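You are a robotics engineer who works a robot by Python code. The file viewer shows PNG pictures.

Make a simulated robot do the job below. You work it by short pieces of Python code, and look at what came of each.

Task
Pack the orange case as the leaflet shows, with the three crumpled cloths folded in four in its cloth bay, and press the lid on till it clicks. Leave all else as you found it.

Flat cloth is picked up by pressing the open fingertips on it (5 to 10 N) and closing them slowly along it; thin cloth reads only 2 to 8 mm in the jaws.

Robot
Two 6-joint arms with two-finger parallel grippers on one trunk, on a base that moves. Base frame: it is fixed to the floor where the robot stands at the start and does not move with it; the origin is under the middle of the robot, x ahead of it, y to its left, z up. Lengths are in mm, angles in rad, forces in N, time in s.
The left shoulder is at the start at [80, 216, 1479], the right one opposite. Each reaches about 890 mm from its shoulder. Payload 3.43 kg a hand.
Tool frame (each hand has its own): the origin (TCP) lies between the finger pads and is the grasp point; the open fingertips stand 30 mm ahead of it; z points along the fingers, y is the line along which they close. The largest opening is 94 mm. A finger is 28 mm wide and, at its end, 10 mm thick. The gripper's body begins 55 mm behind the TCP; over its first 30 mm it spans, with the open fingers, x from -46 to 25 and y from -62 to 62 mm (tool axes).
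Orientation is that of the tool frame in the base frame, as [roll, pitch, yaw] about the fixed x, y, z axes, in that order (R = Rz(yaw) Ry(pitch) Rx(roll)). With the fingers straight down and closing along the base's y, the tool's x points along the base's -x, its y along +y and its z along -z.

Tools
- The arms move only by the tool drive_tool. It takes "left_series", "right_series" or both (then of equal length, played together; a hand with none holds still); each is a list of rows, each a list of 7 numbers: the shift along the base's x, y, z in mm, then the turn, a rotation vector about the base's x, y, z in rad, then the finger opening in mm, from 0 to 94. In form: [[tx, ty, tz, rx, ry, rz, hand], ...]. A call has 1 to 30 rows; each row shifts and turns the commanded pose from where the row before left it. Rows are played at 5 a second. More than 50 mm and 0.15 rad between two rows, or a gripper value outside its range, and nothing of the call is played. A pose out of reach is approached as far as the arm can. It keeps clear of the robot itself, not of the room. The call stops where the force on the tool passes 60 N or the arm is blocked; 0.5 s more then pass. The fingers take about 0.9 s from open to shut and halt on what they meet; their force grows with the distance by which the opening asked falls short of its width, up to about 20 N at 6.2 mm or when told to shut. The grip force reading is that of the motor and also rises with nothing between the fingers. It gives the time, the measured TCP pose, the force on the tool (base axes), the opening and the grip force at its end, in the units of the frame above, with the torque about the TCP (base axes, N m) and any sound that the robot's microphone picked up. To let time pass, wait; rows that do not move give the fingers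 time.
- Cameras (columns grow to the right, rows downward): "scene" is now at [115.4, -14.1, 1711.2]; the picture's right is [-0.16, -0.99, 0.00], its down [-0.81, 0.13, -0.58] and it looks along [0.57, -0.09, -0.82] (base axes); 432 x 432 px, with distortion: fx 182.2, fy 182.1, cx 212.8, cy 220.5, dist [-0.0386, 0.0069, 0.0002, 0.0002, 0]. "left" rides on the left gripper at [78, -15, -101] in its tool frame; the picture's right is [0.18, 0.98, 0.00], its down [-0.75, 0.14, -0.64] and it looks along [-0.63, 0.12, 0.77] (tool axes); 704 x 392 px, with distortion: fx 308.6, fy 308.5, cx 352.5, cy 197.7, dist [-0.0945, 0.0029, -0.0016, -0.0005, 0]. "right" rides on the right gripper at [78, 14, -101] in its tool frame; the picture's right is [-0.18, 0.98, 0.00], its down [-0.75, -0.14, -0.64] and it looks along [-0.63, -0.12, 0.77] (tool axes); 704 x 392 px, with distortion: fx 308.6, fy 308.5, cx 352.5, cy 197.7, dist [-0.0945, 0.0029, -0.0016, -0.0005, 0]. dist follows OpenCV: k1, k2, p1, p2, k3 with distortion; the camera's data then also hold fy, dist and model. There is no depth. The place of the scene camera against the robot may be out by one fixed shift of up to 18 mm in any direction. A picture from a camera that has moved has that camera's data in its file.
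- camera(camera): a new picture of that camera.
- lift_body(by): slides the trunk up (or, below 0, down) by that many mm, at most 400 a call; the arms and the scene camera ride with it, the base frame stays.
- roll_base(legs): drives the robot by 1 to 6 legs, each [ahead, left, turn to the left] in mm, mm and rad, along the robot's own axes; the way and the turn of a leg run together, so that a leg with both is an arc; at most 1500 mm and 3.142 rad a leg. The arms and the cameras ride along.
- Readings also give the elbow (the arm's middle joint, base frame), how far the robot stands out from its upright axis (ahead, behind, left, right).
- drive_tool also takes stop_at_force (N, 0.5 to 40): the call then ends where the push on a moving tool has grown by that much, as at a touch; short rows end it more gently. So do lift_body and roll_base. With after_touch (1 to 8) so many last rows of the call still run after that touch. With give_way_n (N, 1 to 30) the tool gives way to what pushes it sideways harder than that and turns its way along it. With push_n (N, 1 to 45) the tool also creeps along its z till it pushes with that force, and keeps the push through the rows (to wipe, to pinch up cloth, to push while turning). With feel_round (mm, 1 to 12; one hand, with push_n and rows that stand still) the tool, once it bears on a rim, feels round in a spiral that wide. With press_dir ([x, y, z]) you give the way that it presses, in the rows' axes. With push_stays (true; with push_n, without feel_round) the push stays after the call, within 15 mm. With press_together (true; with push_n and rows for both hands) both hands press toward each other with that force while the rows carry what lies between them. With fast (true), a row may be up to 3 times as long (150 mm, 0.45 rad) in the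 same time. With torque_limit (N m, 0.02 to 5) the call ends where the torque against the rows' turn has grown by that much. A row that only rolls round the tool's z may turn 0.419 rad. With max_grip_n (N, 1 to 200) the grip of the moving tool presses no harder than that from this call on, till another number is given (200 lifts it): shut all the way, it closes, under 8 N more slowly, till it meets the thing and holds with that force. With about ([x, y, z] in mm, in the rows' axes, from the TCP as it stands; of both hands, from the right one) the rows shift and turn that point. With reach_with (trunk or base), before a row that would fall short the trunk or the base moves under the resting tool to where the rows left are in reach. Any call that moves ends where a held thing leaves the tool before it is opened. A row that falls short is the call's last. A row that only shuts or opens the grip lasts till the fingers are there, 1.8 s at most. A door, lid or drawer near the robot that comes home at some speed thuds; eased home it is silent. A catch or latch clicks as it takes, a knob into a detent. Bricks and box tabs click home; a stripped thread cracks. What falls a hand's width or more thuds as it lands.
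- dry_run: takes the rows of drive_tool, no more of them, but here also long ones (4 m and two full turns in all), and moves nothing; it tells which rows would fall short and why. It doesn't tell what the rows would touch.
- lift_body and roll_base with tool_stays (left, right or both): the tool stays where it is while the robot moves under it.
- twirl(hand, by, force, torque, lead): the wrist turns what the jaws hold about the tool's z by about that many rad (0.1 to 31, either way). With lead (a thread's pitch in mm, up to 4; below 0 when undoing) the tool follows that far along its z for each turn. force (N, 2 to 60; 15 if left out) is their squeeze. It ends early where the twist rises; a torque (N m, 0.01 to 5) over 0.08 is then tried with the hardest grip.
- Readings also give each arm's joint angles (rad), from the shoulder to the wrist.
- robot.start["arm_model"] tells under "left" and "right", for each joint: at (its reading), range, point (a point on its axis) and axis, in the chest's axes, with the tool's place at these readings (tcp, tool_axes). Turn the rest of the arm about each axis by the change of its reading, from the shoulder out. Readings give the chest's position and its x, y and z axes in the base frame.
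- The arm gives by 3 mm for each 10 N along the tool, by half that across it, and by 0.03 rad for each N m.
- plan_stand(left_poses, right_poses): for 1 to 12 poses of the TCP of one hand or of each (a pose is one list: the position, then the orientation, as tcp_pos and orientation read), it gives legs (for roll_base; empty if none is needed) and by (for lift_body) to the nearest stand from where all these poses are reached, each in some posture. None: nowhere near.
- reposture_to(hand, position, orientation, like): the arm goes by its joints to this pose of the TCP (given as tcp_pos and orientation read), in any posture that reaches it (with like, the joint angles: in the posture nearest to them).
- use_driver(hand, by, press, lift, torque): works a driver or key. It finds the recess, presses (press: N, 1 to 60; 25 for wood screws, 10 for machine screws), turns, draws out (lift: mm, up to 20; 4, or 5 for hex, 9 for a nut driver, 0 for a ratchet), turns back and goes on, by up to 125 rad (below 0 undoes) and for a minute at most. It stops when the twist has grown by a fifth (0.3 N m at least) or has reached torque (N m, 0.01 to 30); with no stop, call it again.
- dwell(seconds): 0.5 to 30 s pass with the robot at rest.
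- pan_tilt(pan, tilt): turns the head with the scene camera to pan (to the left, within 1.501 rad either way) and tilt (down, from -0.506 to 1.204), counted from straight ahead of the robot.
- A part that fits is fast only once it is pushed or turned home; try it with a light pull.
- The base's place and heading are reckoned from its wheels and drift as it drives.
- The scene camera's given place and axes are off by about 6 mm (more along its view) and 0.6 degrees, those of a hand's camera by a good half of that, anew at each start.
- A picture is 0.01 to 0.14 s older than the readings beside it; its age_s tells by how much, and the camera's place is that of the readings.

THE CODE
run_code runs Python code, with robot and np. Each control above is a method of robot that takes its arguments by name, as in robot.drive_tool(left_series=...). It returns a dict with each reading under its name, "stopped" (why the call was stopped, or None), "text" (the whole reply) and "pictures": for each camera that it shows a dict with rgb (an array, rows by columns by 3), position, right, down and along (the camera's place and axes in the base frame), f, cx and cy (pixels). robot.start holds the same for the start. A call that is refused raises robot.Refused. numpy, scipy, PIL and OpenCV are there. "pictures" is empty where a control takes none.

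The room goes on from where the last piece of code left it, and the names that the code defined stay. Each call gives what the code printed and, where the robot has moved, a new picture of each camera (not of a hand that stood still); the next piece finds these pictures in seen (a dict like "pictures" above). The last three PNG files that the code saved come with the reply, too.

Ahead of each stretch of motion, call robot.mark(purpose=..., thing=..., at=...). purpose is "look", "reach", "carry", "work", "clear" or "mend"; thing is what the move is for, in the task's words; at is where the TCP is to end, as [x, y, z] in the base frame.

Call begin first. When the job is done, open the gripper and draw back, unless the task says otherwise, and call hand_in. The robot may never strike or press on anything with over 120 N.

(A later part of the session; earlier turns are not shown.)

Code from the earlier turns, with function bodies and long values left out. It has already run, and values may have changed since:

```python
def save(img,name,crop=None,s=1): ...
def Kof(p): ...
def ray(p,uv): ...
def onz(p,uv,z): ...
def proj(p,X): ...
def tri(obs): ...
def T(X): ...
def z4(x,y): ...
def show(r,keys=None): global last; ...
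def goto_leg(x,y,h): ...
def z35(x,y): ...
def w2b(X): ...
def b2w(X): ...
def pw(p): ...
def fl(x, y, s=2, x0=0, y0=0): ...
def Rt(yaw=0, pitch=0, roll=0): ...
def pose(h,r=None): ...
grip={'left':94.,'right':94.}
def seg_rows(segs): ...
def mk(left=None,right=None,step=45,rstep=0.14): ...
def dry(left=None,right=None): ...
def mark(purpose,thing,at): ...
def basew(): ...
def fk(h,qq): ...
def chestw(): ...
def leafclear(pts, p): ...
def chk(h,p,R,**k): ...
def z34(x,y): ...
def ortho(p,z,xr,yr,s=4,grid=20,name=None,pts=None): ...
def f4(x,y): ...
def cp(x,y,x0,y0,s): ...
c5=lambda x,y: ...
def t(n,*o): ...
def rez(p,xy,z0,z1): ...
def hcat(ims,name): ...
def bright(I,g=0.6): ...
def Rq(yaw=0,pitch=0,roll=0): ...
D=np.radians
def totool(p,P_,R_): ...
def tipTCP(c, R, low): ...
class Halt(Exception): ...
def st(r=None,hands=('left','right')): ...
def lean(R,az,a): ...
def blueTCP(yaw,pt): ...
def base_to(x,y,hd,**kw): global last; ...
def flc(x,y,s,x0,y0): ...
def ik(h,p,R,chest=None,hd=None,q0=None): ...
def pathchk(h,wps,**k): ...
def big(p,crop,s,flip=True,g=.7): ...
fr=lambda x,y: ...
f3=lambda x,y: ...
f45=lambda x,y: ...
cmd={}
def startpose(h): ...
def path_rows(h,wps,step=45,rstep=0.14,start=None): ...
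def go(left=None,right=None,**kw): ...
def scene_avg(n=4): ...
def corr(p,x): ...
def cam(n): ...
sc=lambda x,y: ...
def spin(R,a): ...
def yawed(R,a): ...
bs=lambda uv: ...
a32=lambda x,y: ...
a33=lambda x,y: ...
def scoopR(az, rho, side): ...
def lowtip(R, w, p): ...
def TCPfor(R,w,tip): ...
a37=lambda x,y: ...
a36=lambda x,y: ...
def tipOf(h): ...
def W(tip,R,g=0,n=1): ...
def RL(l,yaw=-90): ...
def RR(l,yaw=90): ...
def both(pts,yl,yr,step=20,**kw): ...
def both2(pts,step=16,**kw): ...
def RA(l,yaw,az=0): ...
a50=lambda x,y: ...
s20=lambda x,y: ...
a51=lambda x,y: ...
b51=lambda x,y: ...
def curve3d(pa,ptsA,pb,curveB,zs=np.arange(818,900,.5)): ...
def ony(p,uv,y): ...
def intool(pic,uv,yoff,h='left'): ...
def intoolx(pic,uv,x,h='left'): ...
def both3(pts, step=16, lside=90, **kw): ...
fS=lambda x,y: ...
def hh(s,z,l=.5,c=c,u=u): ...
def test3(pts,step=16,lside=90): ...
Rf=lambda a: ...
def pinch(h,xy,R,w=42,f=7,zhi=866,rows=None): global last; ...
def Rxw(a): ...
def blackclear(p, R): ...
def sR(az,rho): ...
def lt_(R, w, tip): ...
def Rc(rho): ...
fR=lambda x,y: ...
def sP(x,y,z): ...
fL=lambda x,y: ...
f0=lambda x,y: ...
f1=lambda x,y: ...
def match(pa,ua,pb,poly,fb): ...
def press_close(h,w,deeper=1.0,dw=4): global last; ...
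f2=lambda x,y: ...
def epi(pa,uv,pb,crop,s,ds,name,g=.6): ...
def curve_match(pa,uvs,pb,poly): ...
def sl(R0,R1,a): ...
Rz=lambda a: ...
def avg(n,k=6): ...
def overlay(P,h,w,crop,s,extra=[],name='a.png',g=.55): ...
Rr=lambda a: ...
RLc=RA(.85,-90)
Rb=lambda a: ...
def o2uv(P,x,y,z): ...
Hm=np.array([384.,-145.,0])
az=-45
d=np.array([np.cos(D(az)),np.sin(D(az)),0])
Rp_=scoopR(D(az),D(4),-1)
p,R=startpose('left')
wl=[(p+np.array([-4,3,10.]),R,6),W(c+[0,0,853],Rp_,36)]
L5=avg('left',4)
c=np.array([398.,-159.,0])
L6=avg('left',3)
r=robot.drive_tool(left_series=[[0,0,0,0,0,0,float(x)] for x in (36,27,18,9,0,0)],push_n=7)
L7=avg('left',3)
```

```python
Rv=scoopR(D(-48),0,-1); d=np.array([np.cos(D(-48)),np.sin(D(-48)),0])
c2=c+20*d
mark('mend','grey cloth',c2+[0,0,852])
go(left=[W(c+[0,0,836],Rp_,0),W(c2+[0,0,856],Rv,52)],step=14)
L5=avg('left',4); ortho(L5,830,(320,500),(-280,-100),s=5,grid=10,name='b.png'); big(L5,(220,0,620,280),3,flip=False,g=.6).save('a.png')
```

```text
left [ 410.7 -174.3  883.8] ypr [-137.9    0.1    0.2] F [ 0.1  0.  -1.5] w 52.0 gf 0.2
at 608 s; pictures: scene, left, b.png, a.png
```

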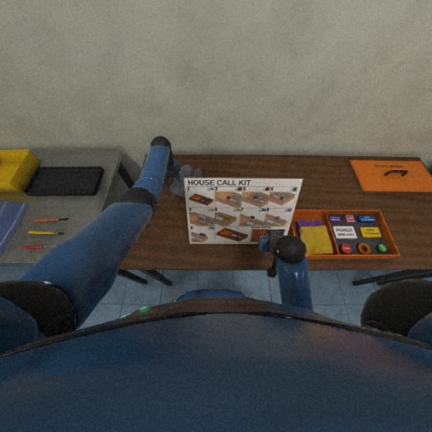

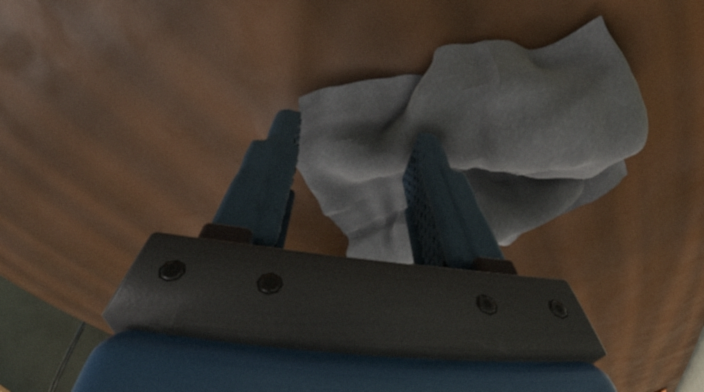

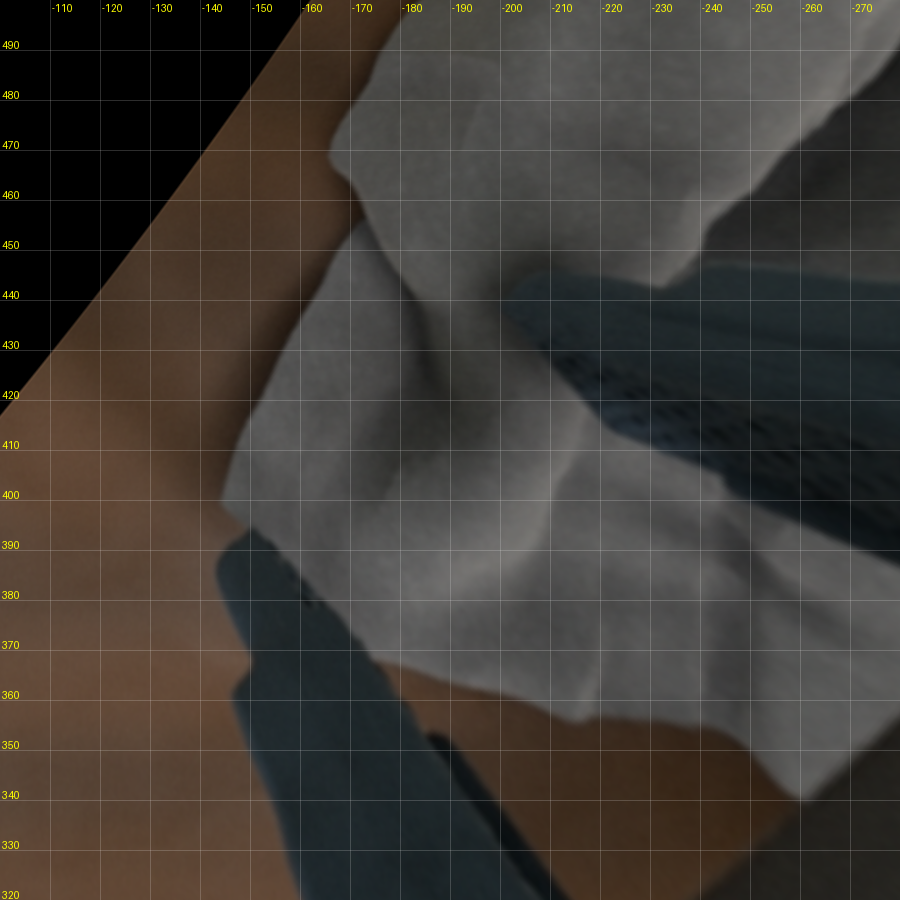

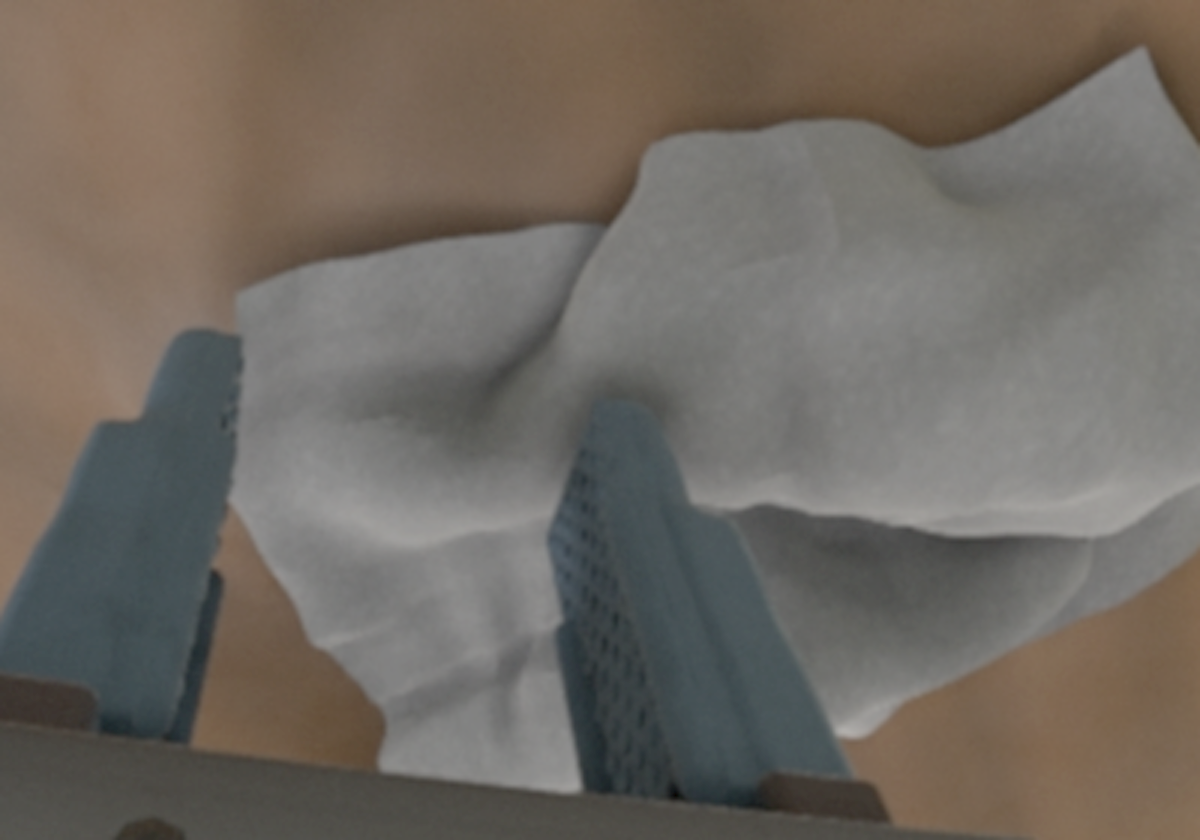

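```python
Rv=Rq(D(-32)); print(Rv[:,1])
c3=np.array([402.,-194.,0])
wl=[W([406,-186,868],Rq(D(-90)),52),W(c3+[0,0,858],Rv,52),W(c3+[0,0,827],Rv,52)]
pathchk('left',wl)
```

```text
[0.5 0.8 0. ]
left [ 406. -186.  898.] maxerr 0.0 leaf 113 elbowz 1149 [-0.03, 0.79, 0.0, 0.75, -0.0, -1.54, -1.55]
left [ 402. -194.  888.] maxerr 0.0 leaf 105 elbowz 1146 [-0.05, 0.78, 0.0, 0.74, -0.0, -1.52, -0.52]
left [ 402. -194.  857.] maxerr 0.0 leaf 104 elbowz 1160 [-0.05, 0.82, 0.0, 0.55, -0.0, -1.38, -0.52]
at 608 s; pictures: none, as the robot has not moved
```

```python
mark('reach','grey cloth',wl[-1][0])
go(left=wl[:2],step=20,rstep=.14,quiet=True)
L5=avg('left',3)
go(left=[wl[2],(wl[2][0],Rv,0,3)],step=10)
L7=avg('left',3)
hcat([big(L5,(220,0,520,280),3,flip=False,g=.6),big(L7,(220,0,520,280),3,flip=False,g=.6)],'a.png')
```

```text
left [ 402.2 -193.8  857.5] ypr [-32.1   0.1   0.1] F [ 0.1 -0.4  0.7] w 2.0 gf 20.4
at 614 s; pictures: scene, left, a.png
```

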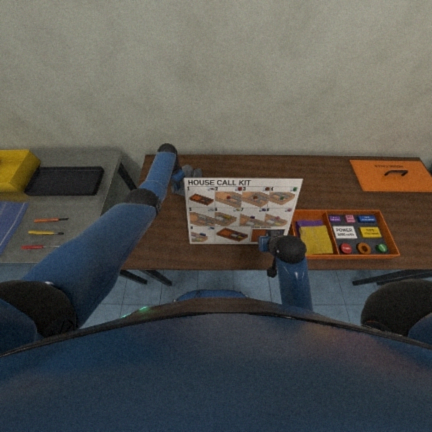

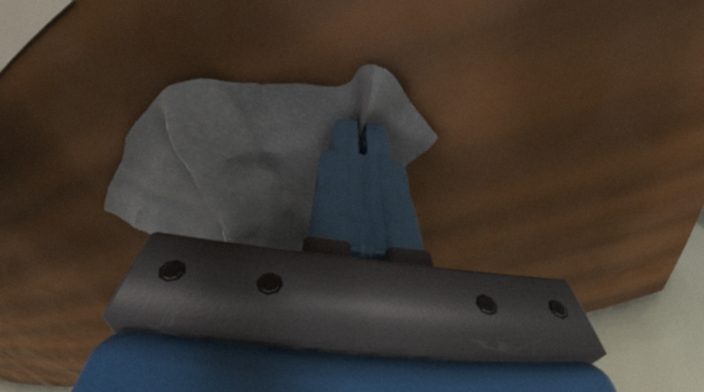

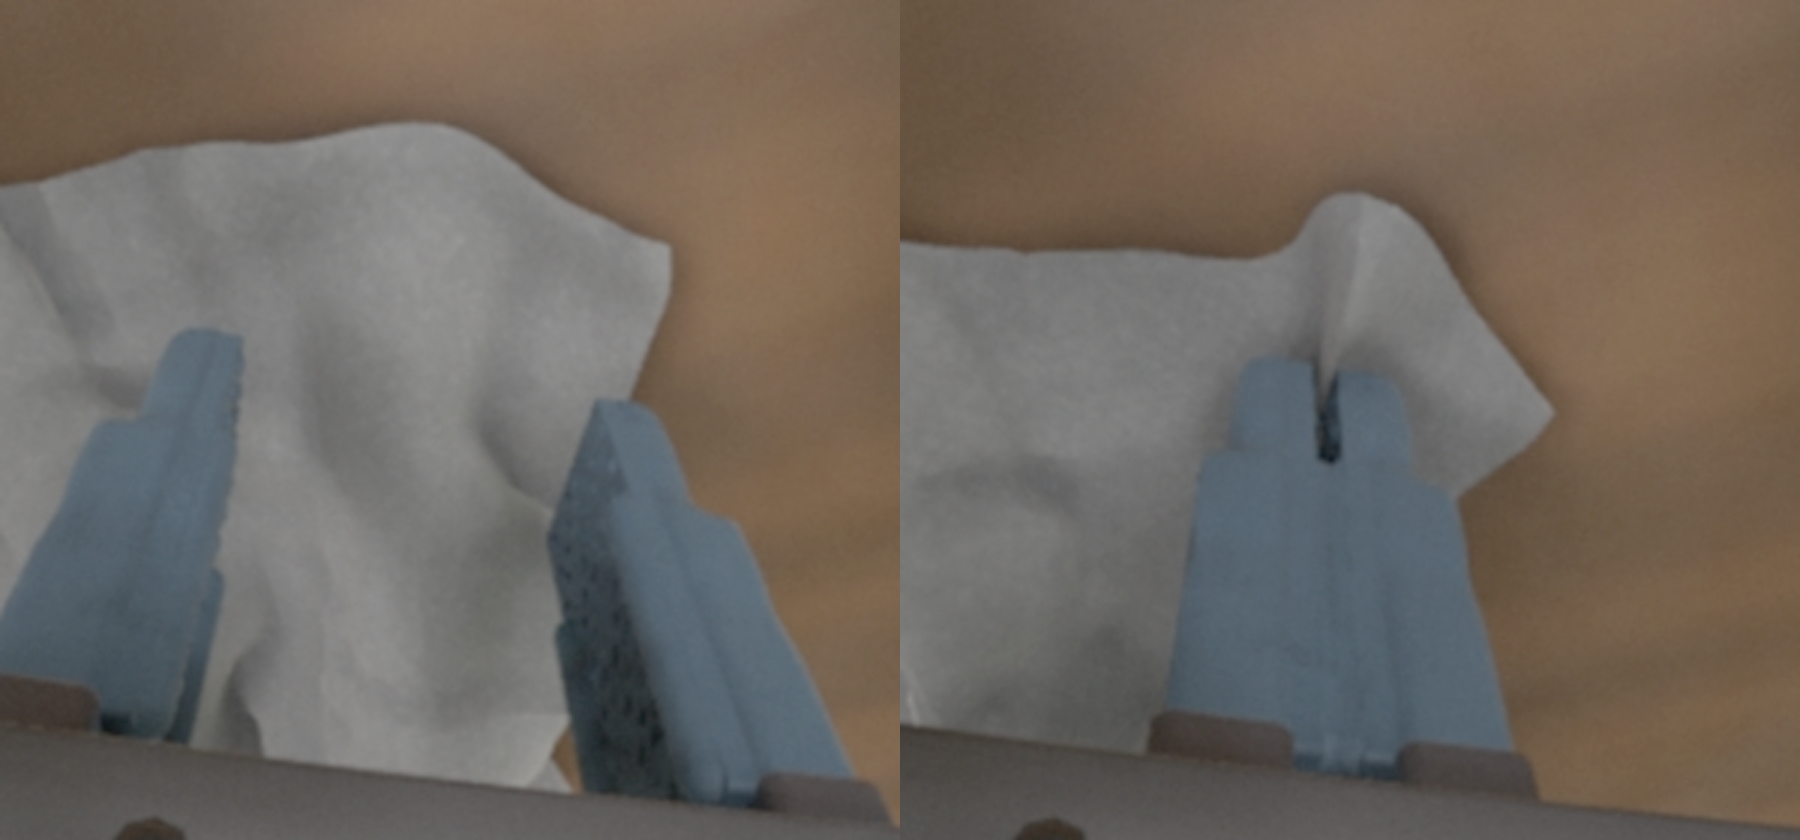

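```python
mark('carry','grey cloth',[243,-135,1220])
r=robot.lift_body(by=60); last=r; cmd.clear(); st(r,['left']); print(chestw(),r['stopped'])
R0=pose('left')[1]
wl=[W([375,-165,1000],sl(R0,RLc,.35)),W([325,-140,1115],sl(R0,RLc,.72)),W([266,-135,1200],RLc)]
pathchk('left',wl)
go(left=wl,step=28)
L=avg('left',3); S=scene_avg(6)
big(L,(0,0,704,392),2,flip=False,g=.7).save('a.png'); big(S,(90,130,210,250),8,flip=False,g=.7).save('b.png')
```

```text
left [ 401.6 -193.8  916.8] ypr [-32.1   0.1   0.1] F [0.5 1.  0. ] w 2.0 gf 19.7
(array([-271. , -386.8, 1438.5]), np.float64(0.00806492991517288)) None
left [ 366.4 -168.  1028.6] maxerr 0.0 leaf 118 elbowz 1131 [-0.04, 0.46, 0.0, 1.52, -0.11, -1.69, -0.89]
left [ 307.6 -142.7 1139.3] maxerr 0.0 leaf 138 elbowz 1101 [0.02, 0.28, 0.0, 2.1, -0.08, -1.76, -1.33]
left [ 243.5 -135.  1219.8] maxerr 0.0 leaf 167 elbowz 1090 [0.12, 0.19, 0.0, 2.47, 0.1, -1.82, -1.63]
  left [ 242.5 -135.2 1221. ] ypr [-89.9   0.2  48.7] F [-2.5  0.8  0.8] w 2.1 gf 20.2
at 621 s; pictures: scene, right, left, a.png, b.png
```

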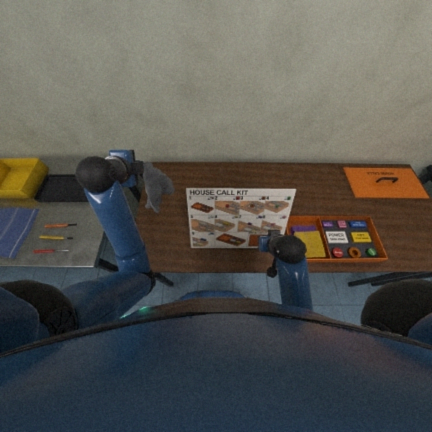

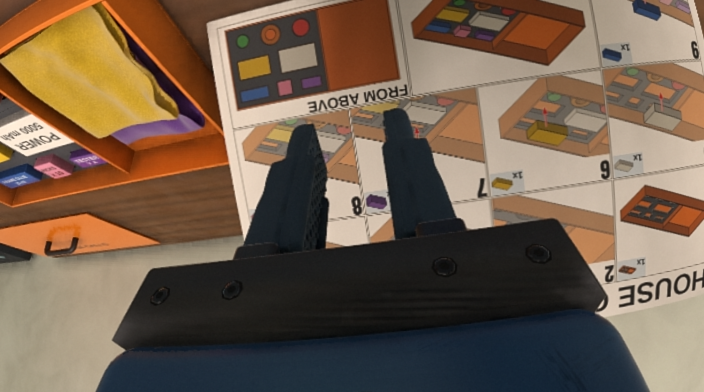

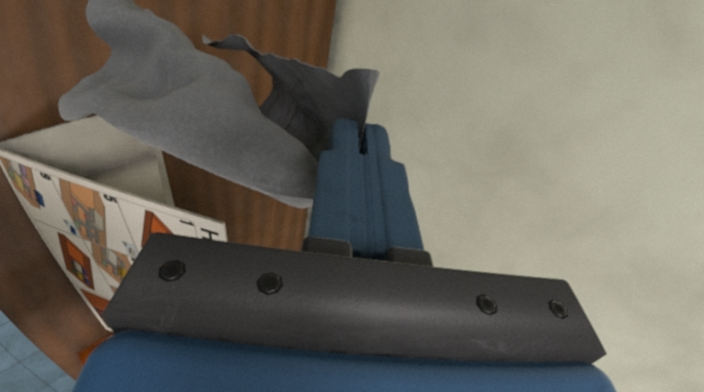

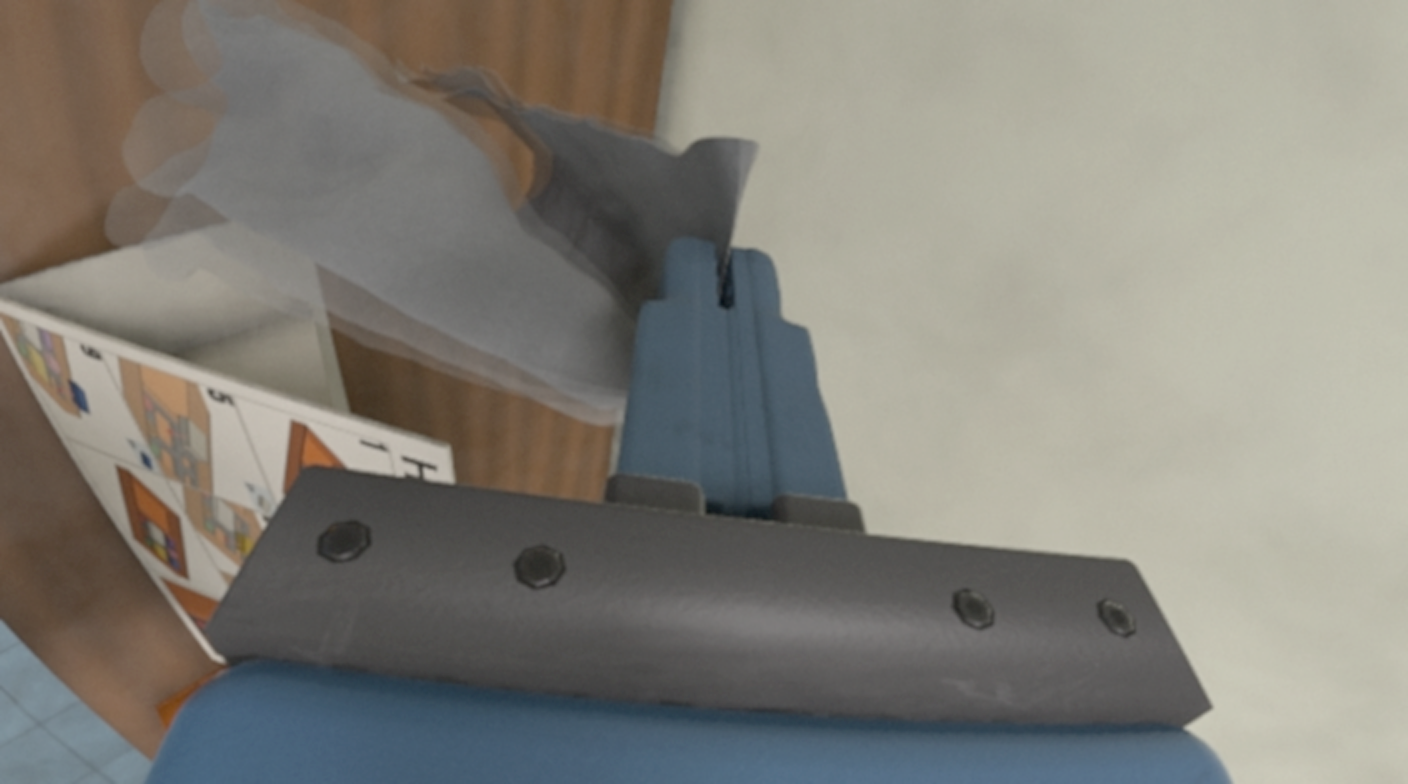

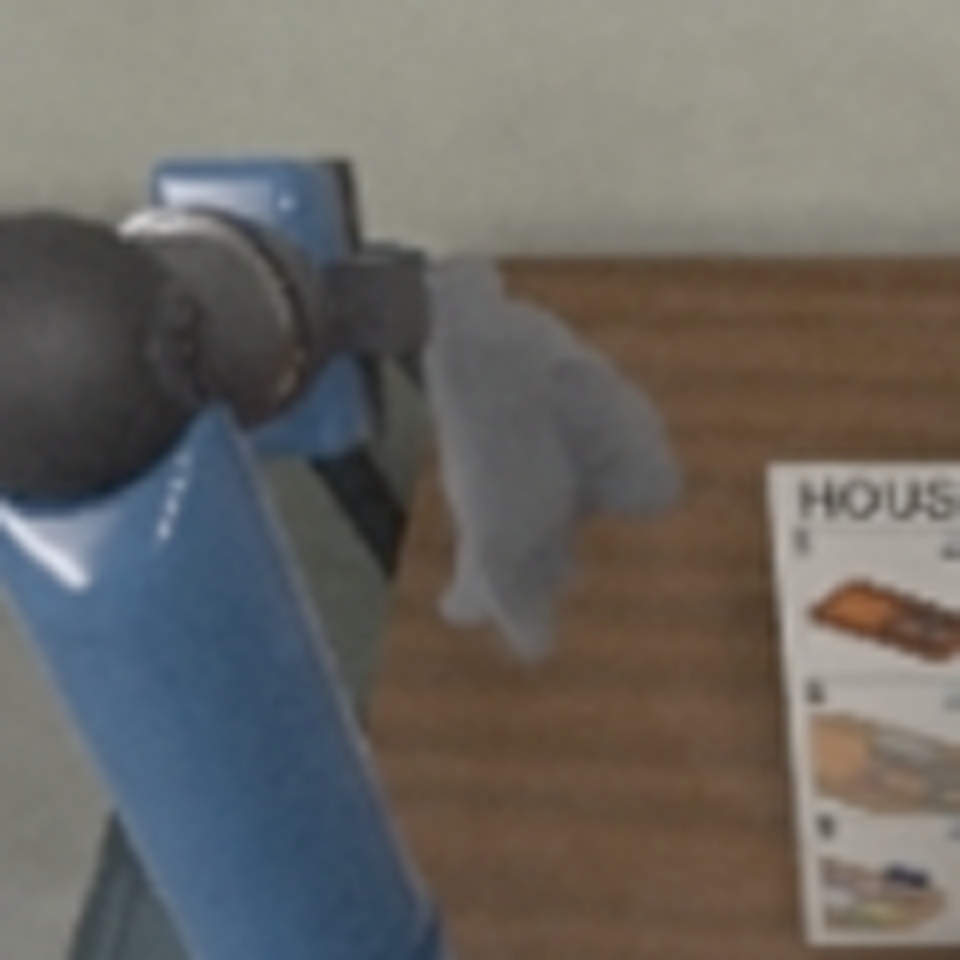

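```python
mark('carry','grey cloth',[95,-1245,1220])
r=robot.roll_base(legs=[[-185,0,0],[35,-1108,0]]); last=r; cmd.clear(); st(r,['left','right']); print(basew(),chestw(),r['stopped'])
r=robot.dwell(seconds=2); last=r
L=cam('left'); S=scene_avg(6); R_=cam('right')
big(L,(0,0,704,392),2,flip=False,g=.7).save('a.png'); big(S,(110,140,260,250),8,flip=False,g=.7).save('b.png')
```

```text
left [   88.5 -1269.4  1220.4] ypr [-91.4   0.3  48.6] F [-1.4  0.2  0.4] w 2.1 gf 19.9
  right [  -94.8 -1707.5  1015.4] ypr [-1.5 26.  -0.3] F [-0.8 -1.5 -0.6] w 30.2 gf 0.2
[ -427.2 -1509.5    -0. ] (array([ -431.2, -1509.6,  1438.5]), np.float64(-0.013999310485407757)) None
at 632 s; pictures: scene, right, left, a.png, b.png
```

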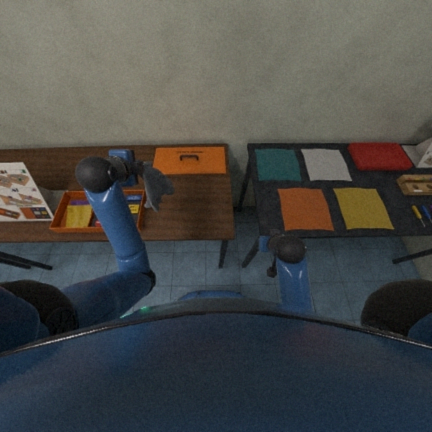

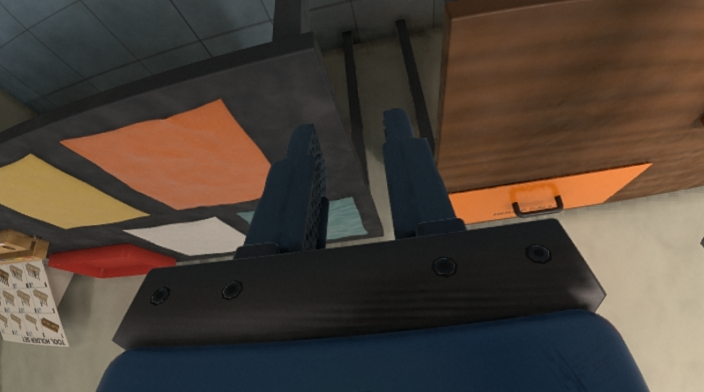

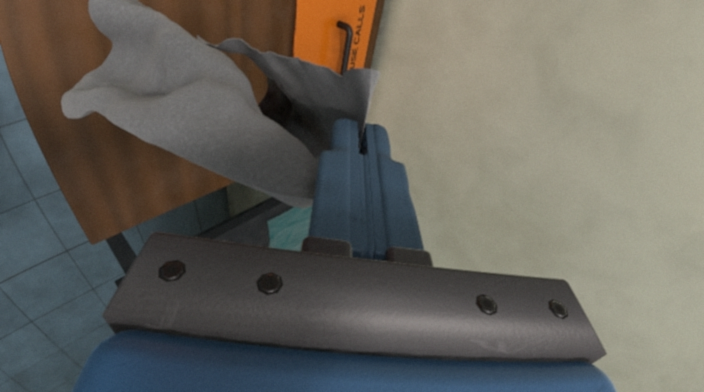

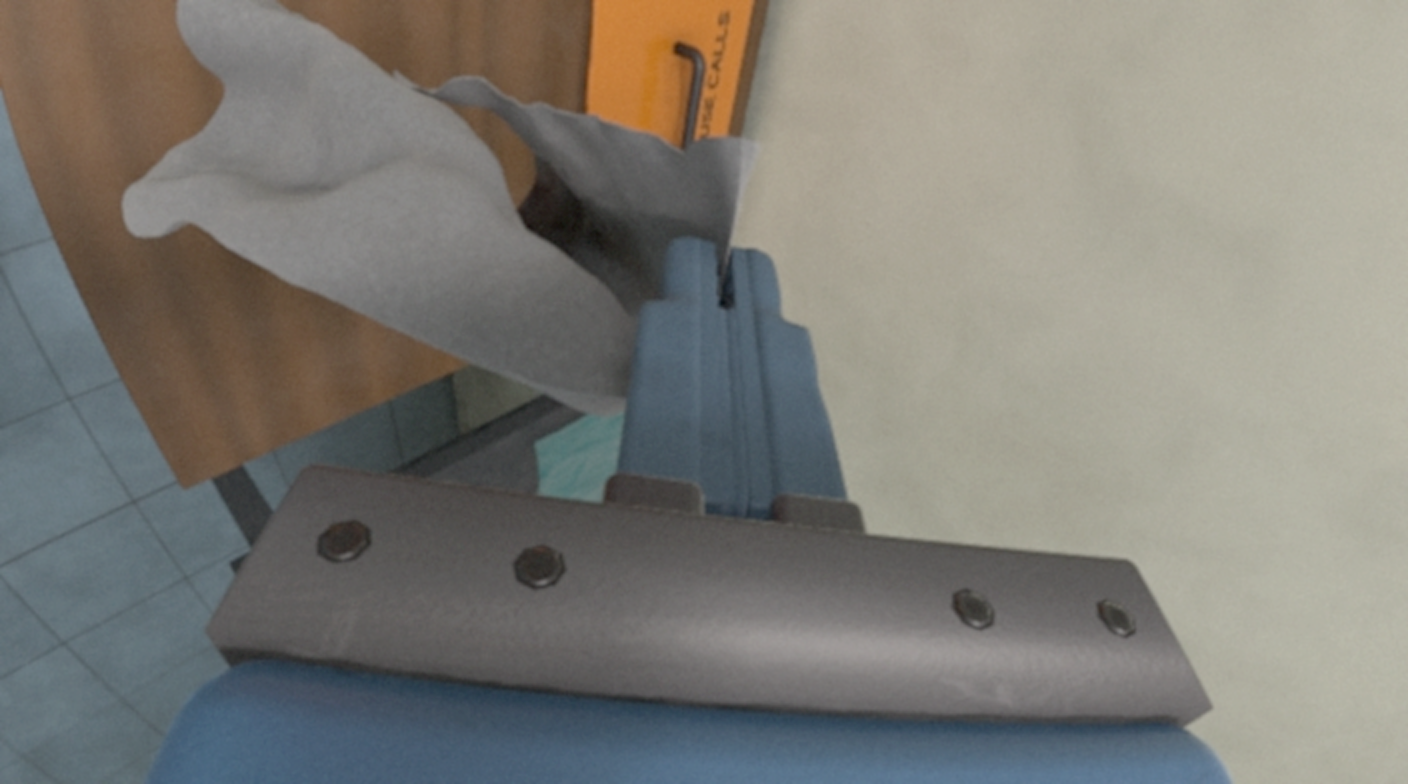

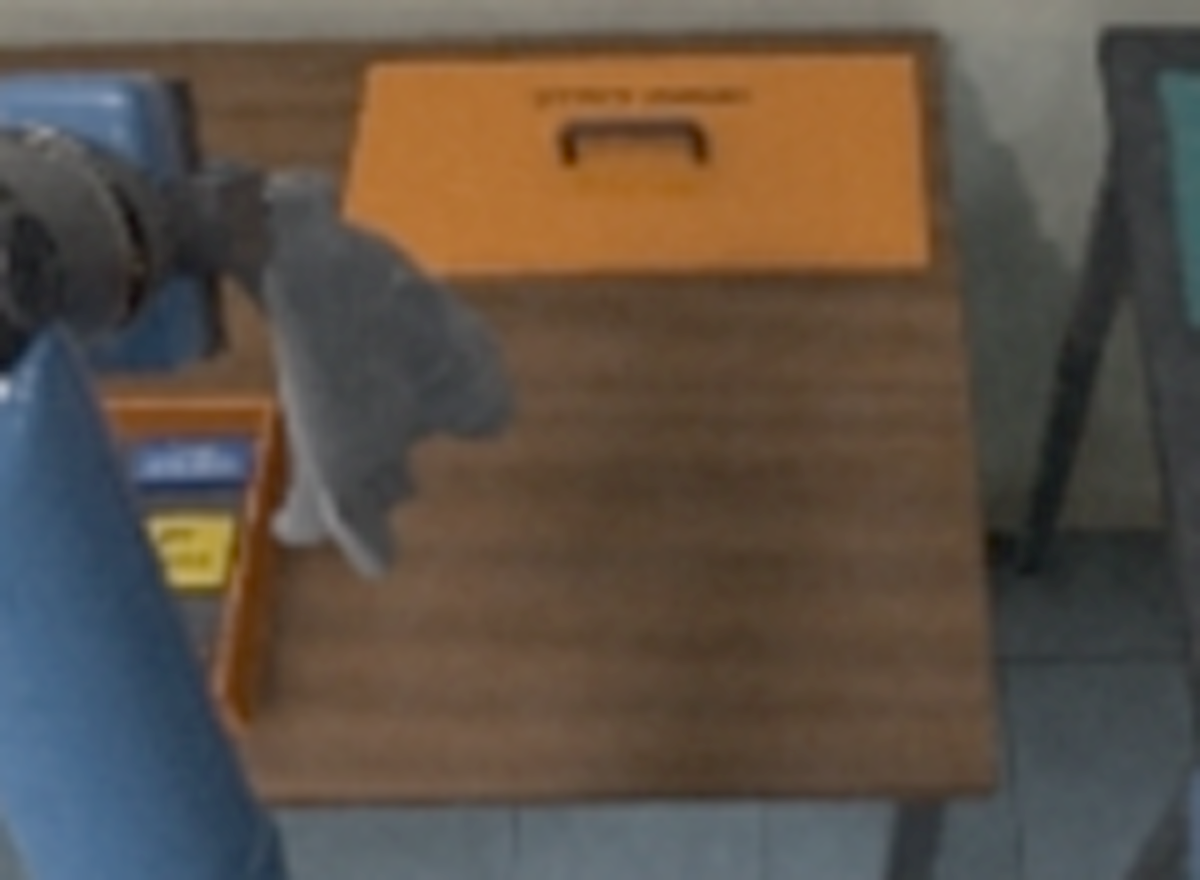

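```python
for q in [(515,410),(498,435),(425,435)]:
    t('B'+str(q),(L,cp(395,72,0,0,2)),(S,cp(q[0],q[1],110,140,8)))
t('nearloop',(L,cp(130,215,0,0,2)),(S,cp(375,575,110,140,8)))
t('leftloop',(L,cp(185,20,0,0,2)),(S,cp(285,540,110,140,8)))
t('pleat end',(L,cp(757,143,0,0,2)),(S,cp(275,178,110,140,8)))
print(tipOf('left'))
print('edge R',onz(R_,(450,17),820.5),onz(R_,(443,100),820.5),'L',onz(L,(92,243),824),'S',onz(S,cp(997,790,110,140,8),821.5),onz(S,cp(940,35,110,140,8),821.5))
big(L,(170,0,400,130),6,flip=False,g=.8).save('a.png')
```

```text
B(515, 410) [  200.4 -1313.    896.9] [16.8 16.8]
B(498, 435) [  190.1 -1307.2   899.5] [7.7 7.7]
B(425, 435) [  152.4 -1284.3   965.2] [1. 1.]
nearloop [   20.6 -1293.1  1038.8] [0.5 0.5]
leftloop [   52.7 -1240.3  1023. ] [2.4 2.4]
pleat end [  171.8 -1257.1  1157.1] [7.5 7.5]
[  111.1 -1271.1  1200.6]
edge R [  -13.8 -1618.3   820.5] [   99.7 -1618.3   820.5] L [   -6.  -1607.8   824. ] S [  -12.4 -1612.8   821.5] [  641.4 -1613.2   821.5]
at 632 s; pictures: a.png
```

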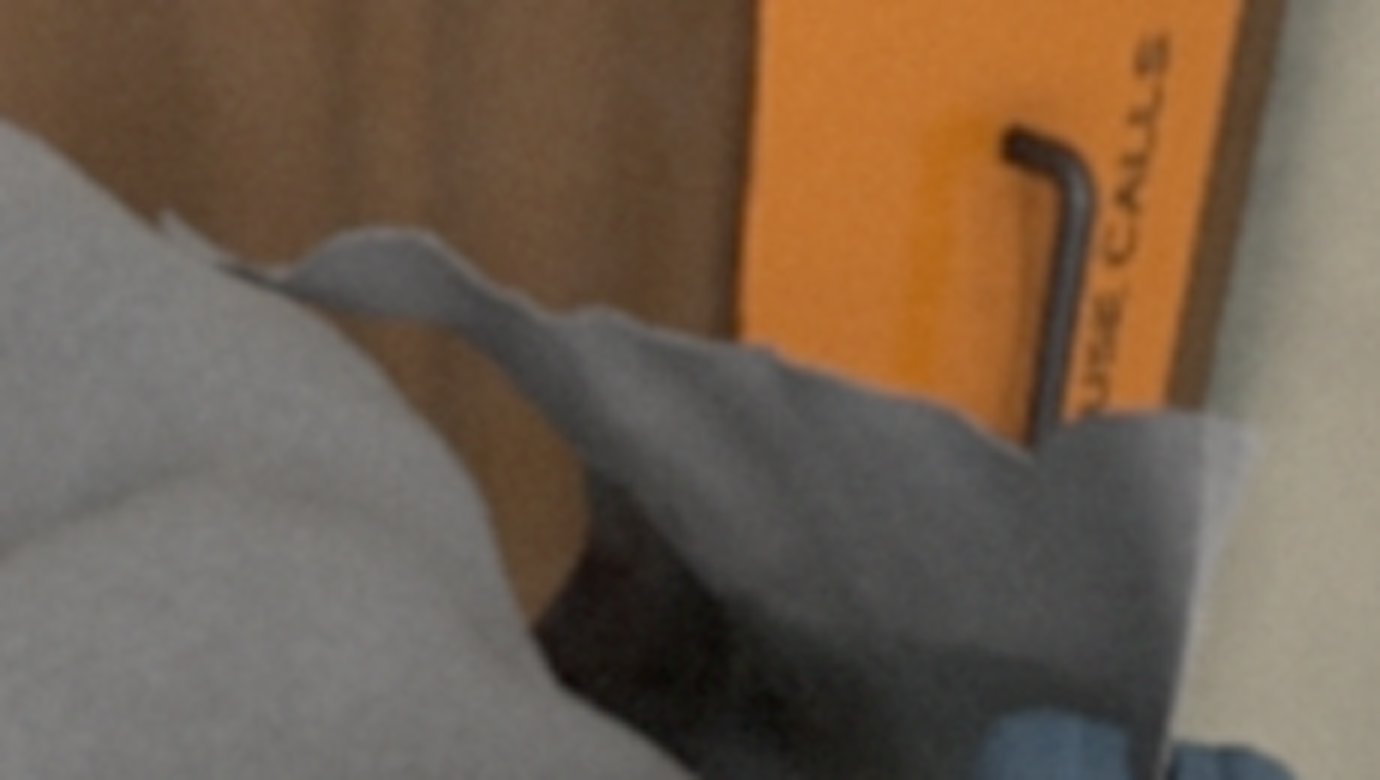

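```python
Rg=Rq(D(55),1.25)
mark('reach','grey cloth',[60,-1420,1030])
go(right=[W([50,-1420,1020],Rg,60)],step=40)
L=cam('left'); R_=cam('right'); S=scene_avg(4)
big(R_,(0,0,704,392),2).save('a.png'); big(L,(0,0,704,392),2,flip=False).save('b.png')
```

```text
right [   33.9 -1444.3  1030.1] ypr [55.4 71.7 -0.3] F [-1.4  0.4  1.4] w 60.3 gf 0.0
at 635 s; pictures: scene, right, a.png, b.png
```

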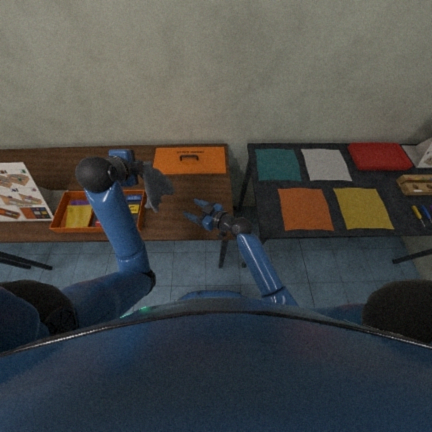

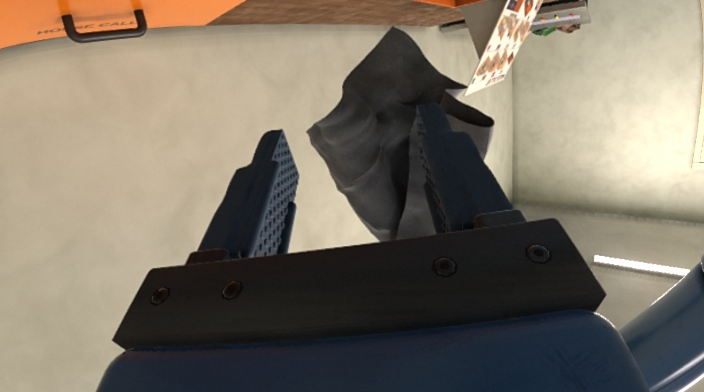

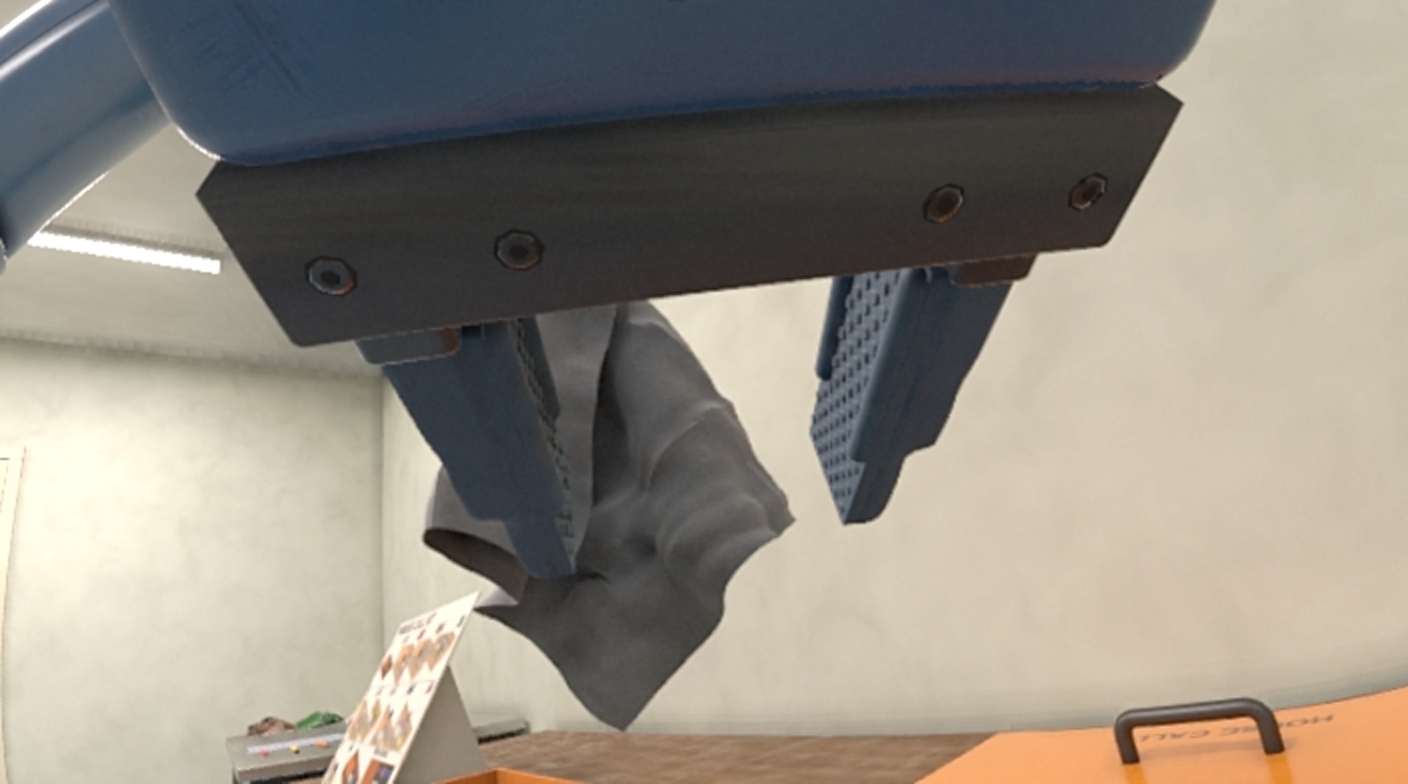

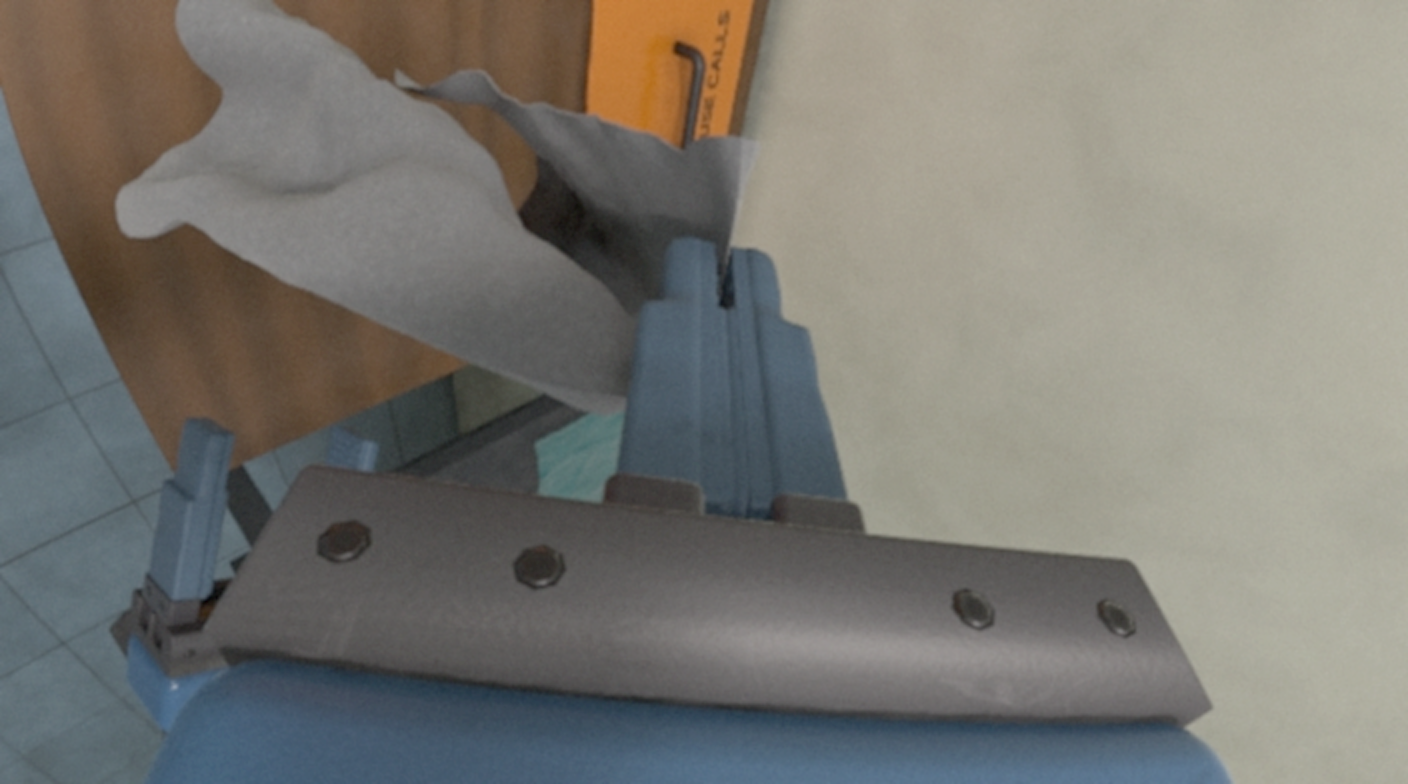

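```python
big(S,(130,150,200,220),12,flip=False,g=.7).save('b.png'); big(R_,(200,140,420,380),4,g=.5).save('a.png')
def chain(uv,ks):
    d=ray(R_,uv)[0]; o=np.array(R_['position'])
    for k in ks:
        X=o+k*d; u=np.ravel(proj(S,X)); v=np.ravel(proj(L,X)); print(k,X,'S',np.round(((u[0]+.5-130)*12,(u[1]+.5-150)*12)),'L',np.round((v+.5)*2),'dtip %.0f'%np.linalg.norm(X-tipOf('left')))
print('right corner'); chain(fl(795,520),range(260,360,15))
print('bottom'); chain(fl(625,730),range(260,360,15))
print('near flap'); chain(fl(580,560),range(220,320,15))
```

```text
right corner
260 [  147.  -1361.3  1021.1] S [573. 454.] L [459. 263.] dtip 204
275 [  158.1 -1351.4  1023. ] S [547. 426.] L [480. 241.] dtip 201
290 [  169.2 -1341.5  1025. ] S [521. 398.] L [500. 220.] dtip 198
305 [  180.3 -1331.6  1026.9] S [495. 371.] L [520. 198.] dtip 197
320 [  191.4 -1321.7  1028.8] S [469. 343.] L [541. 177.] dtip 197
335 [  202.5 -1311.8  1030.8] S [444. 316.] L [562. 156.] dtip 197
350 [  213.6 -1301.9  1032.7] S [418. 290.] L [582. 135.] dtip 199
bottom
260 [   85.5 -1310.7   955.1] S [456. 700.] L [258. 143.] dtip 250
275 [   93.1 -1297.8   953.2] S [425. 686.] L [267. 112.] dtip 250
290 [  100.7 -1285.    951.3] S [394. 672.] L [277.  80.] dtip 250
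305 [  108.2 -1272.2   949.4] S [363. 658.] L [287.  47.] dtip 251
320 [  115.8 -1259.4   947.6] S [333. 644.] L [298.  15.] dtip 254
335 [  123.3 -1246.5   945.7] S [303. 631.] L [309. -17.] dtip 257
350 [  130.9 -1233.7   943.8] S [274. 617.] L [321. -50.] dtip 261
near flap
220 [   58.6 -1341.   1015.2] S [498. 677.] L [260. 275.] dtip 205
235 [   65.7 -1328.   1017.1] S [460. 657.] L [271. 243.] dtip 198
250 [   72.8 -1314.9  1019. ] S [423. 637.] L [283. 211.] dtip 191
265 [   79.9 -1301.8  1020.9] S [385. 617.] L [296. 177.] dtip 185
280 [   87.  -1288.7  1022.8] S [348. 597.] L [310. 143.] dtip 181
295 [   94.1 -1275.6  1024.7] S [311. 577.] L [325. 107.] dtip 177
310 [  101.2 -1262.5  1026.6] S [274. 558.] L [340.  70.] dtip 175
at 635 s; pictures: b.png, a.png
```

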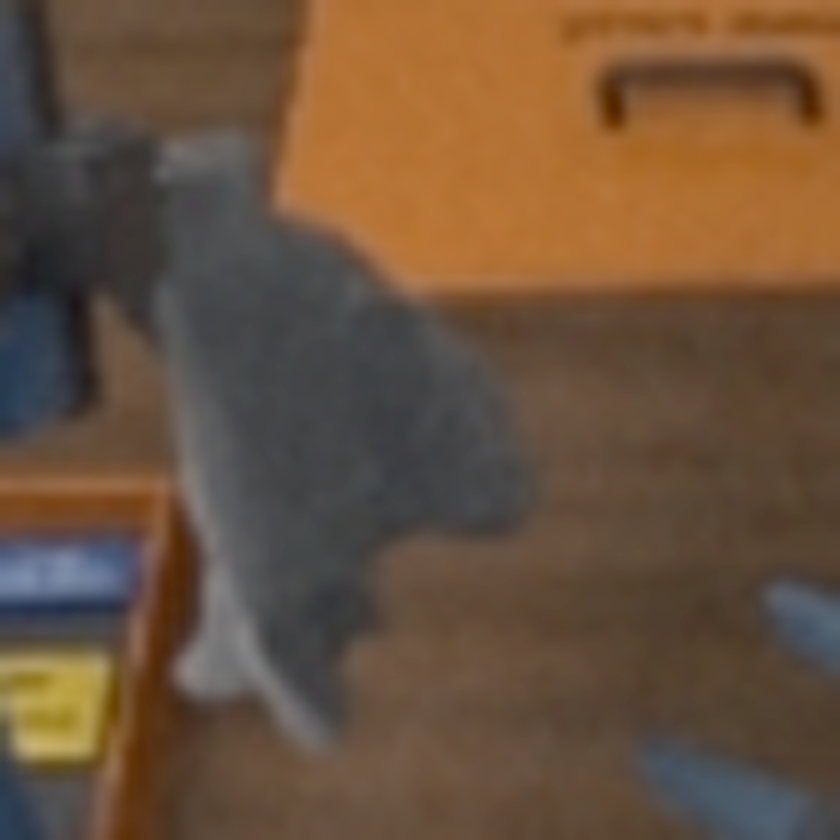

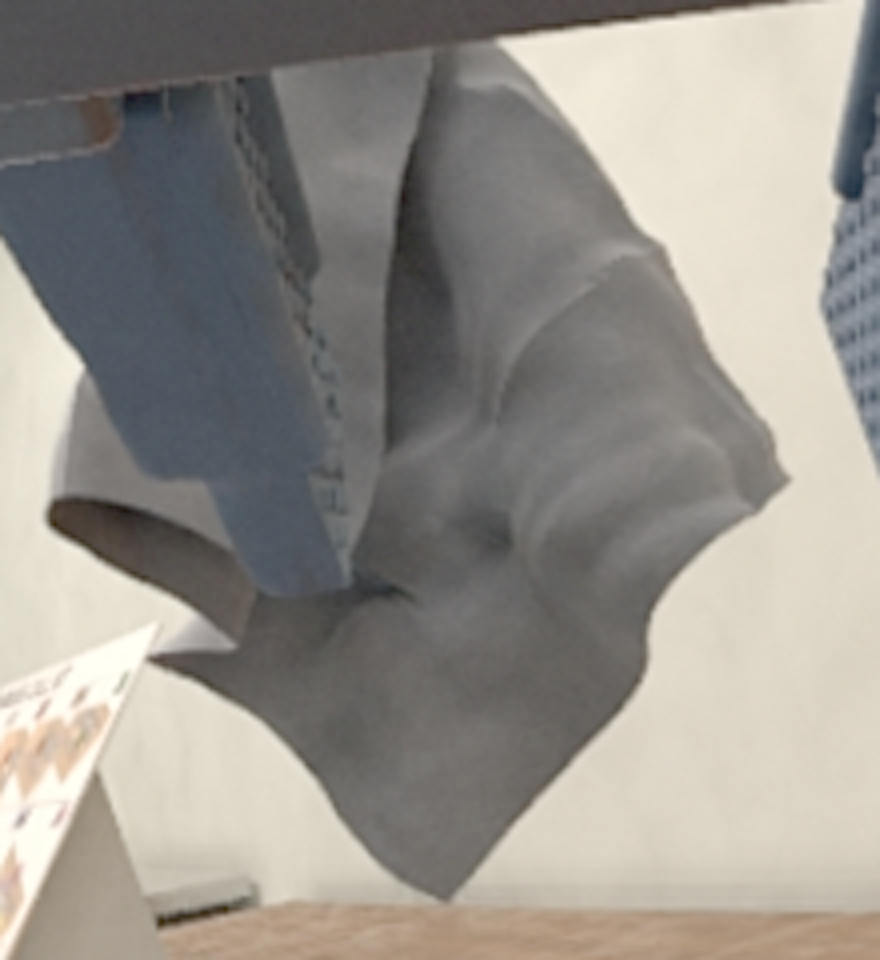

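```python
RLn=Rz(-55)@RLc; Rg=Rq(D(78),1.25)
wl=[W([150,-1280,1200],RLn),W([150,-1280,1200],RLn,0,6)]; wr=[W([112,-1450,1040],Rg,44),W([112,-1450,1040],Rg,44,6)]
pathchk('left',wl[:1]); pathchk('right',wr[:1])
mark('reach','grey cloth',wr[0][0])
go(left=wl,right=wr,step=12,rstep=.08)
L=cam('left'); R_=cam('right'); S=scene_avg(4)
big(R_,(240,140,480,392),4,g=.5).save('a.png'); big(L,(0,0,704,392),2,flip=False).save('b.png'); big(S,(140,150,220,220),12,flip=False,g=.7).save('c.png')
```

```text
left [  137.1 -1261.5  1219.8] maxerr 0.0 leaf 536 elbowz 1093 [0.4, 0.47, 0.0, 1.98, 0.93, -1.99, -2.31]
right [  106.1 -1477.8  1049.5] maxerr 0.0 leaf 756 elbowz 1075 [-0.15, 0.19, 0.0, 1.57, 1.18, -1.31, -1.27]
  left [  137.3 -1261.4  1219.2] ypr [-144.8   -0.    48.8] F [-2.7  0.9  1.9] w 2.1 gf 19.9
  right [  105.4 -1477.   1049. ] ypr [77.6 71.5  0.2] F [-2.4  1.7  1.9] w 44.3 gf 0.0
at 640 s; pictures: scene, right, left, a.png, b.png, c.png
```

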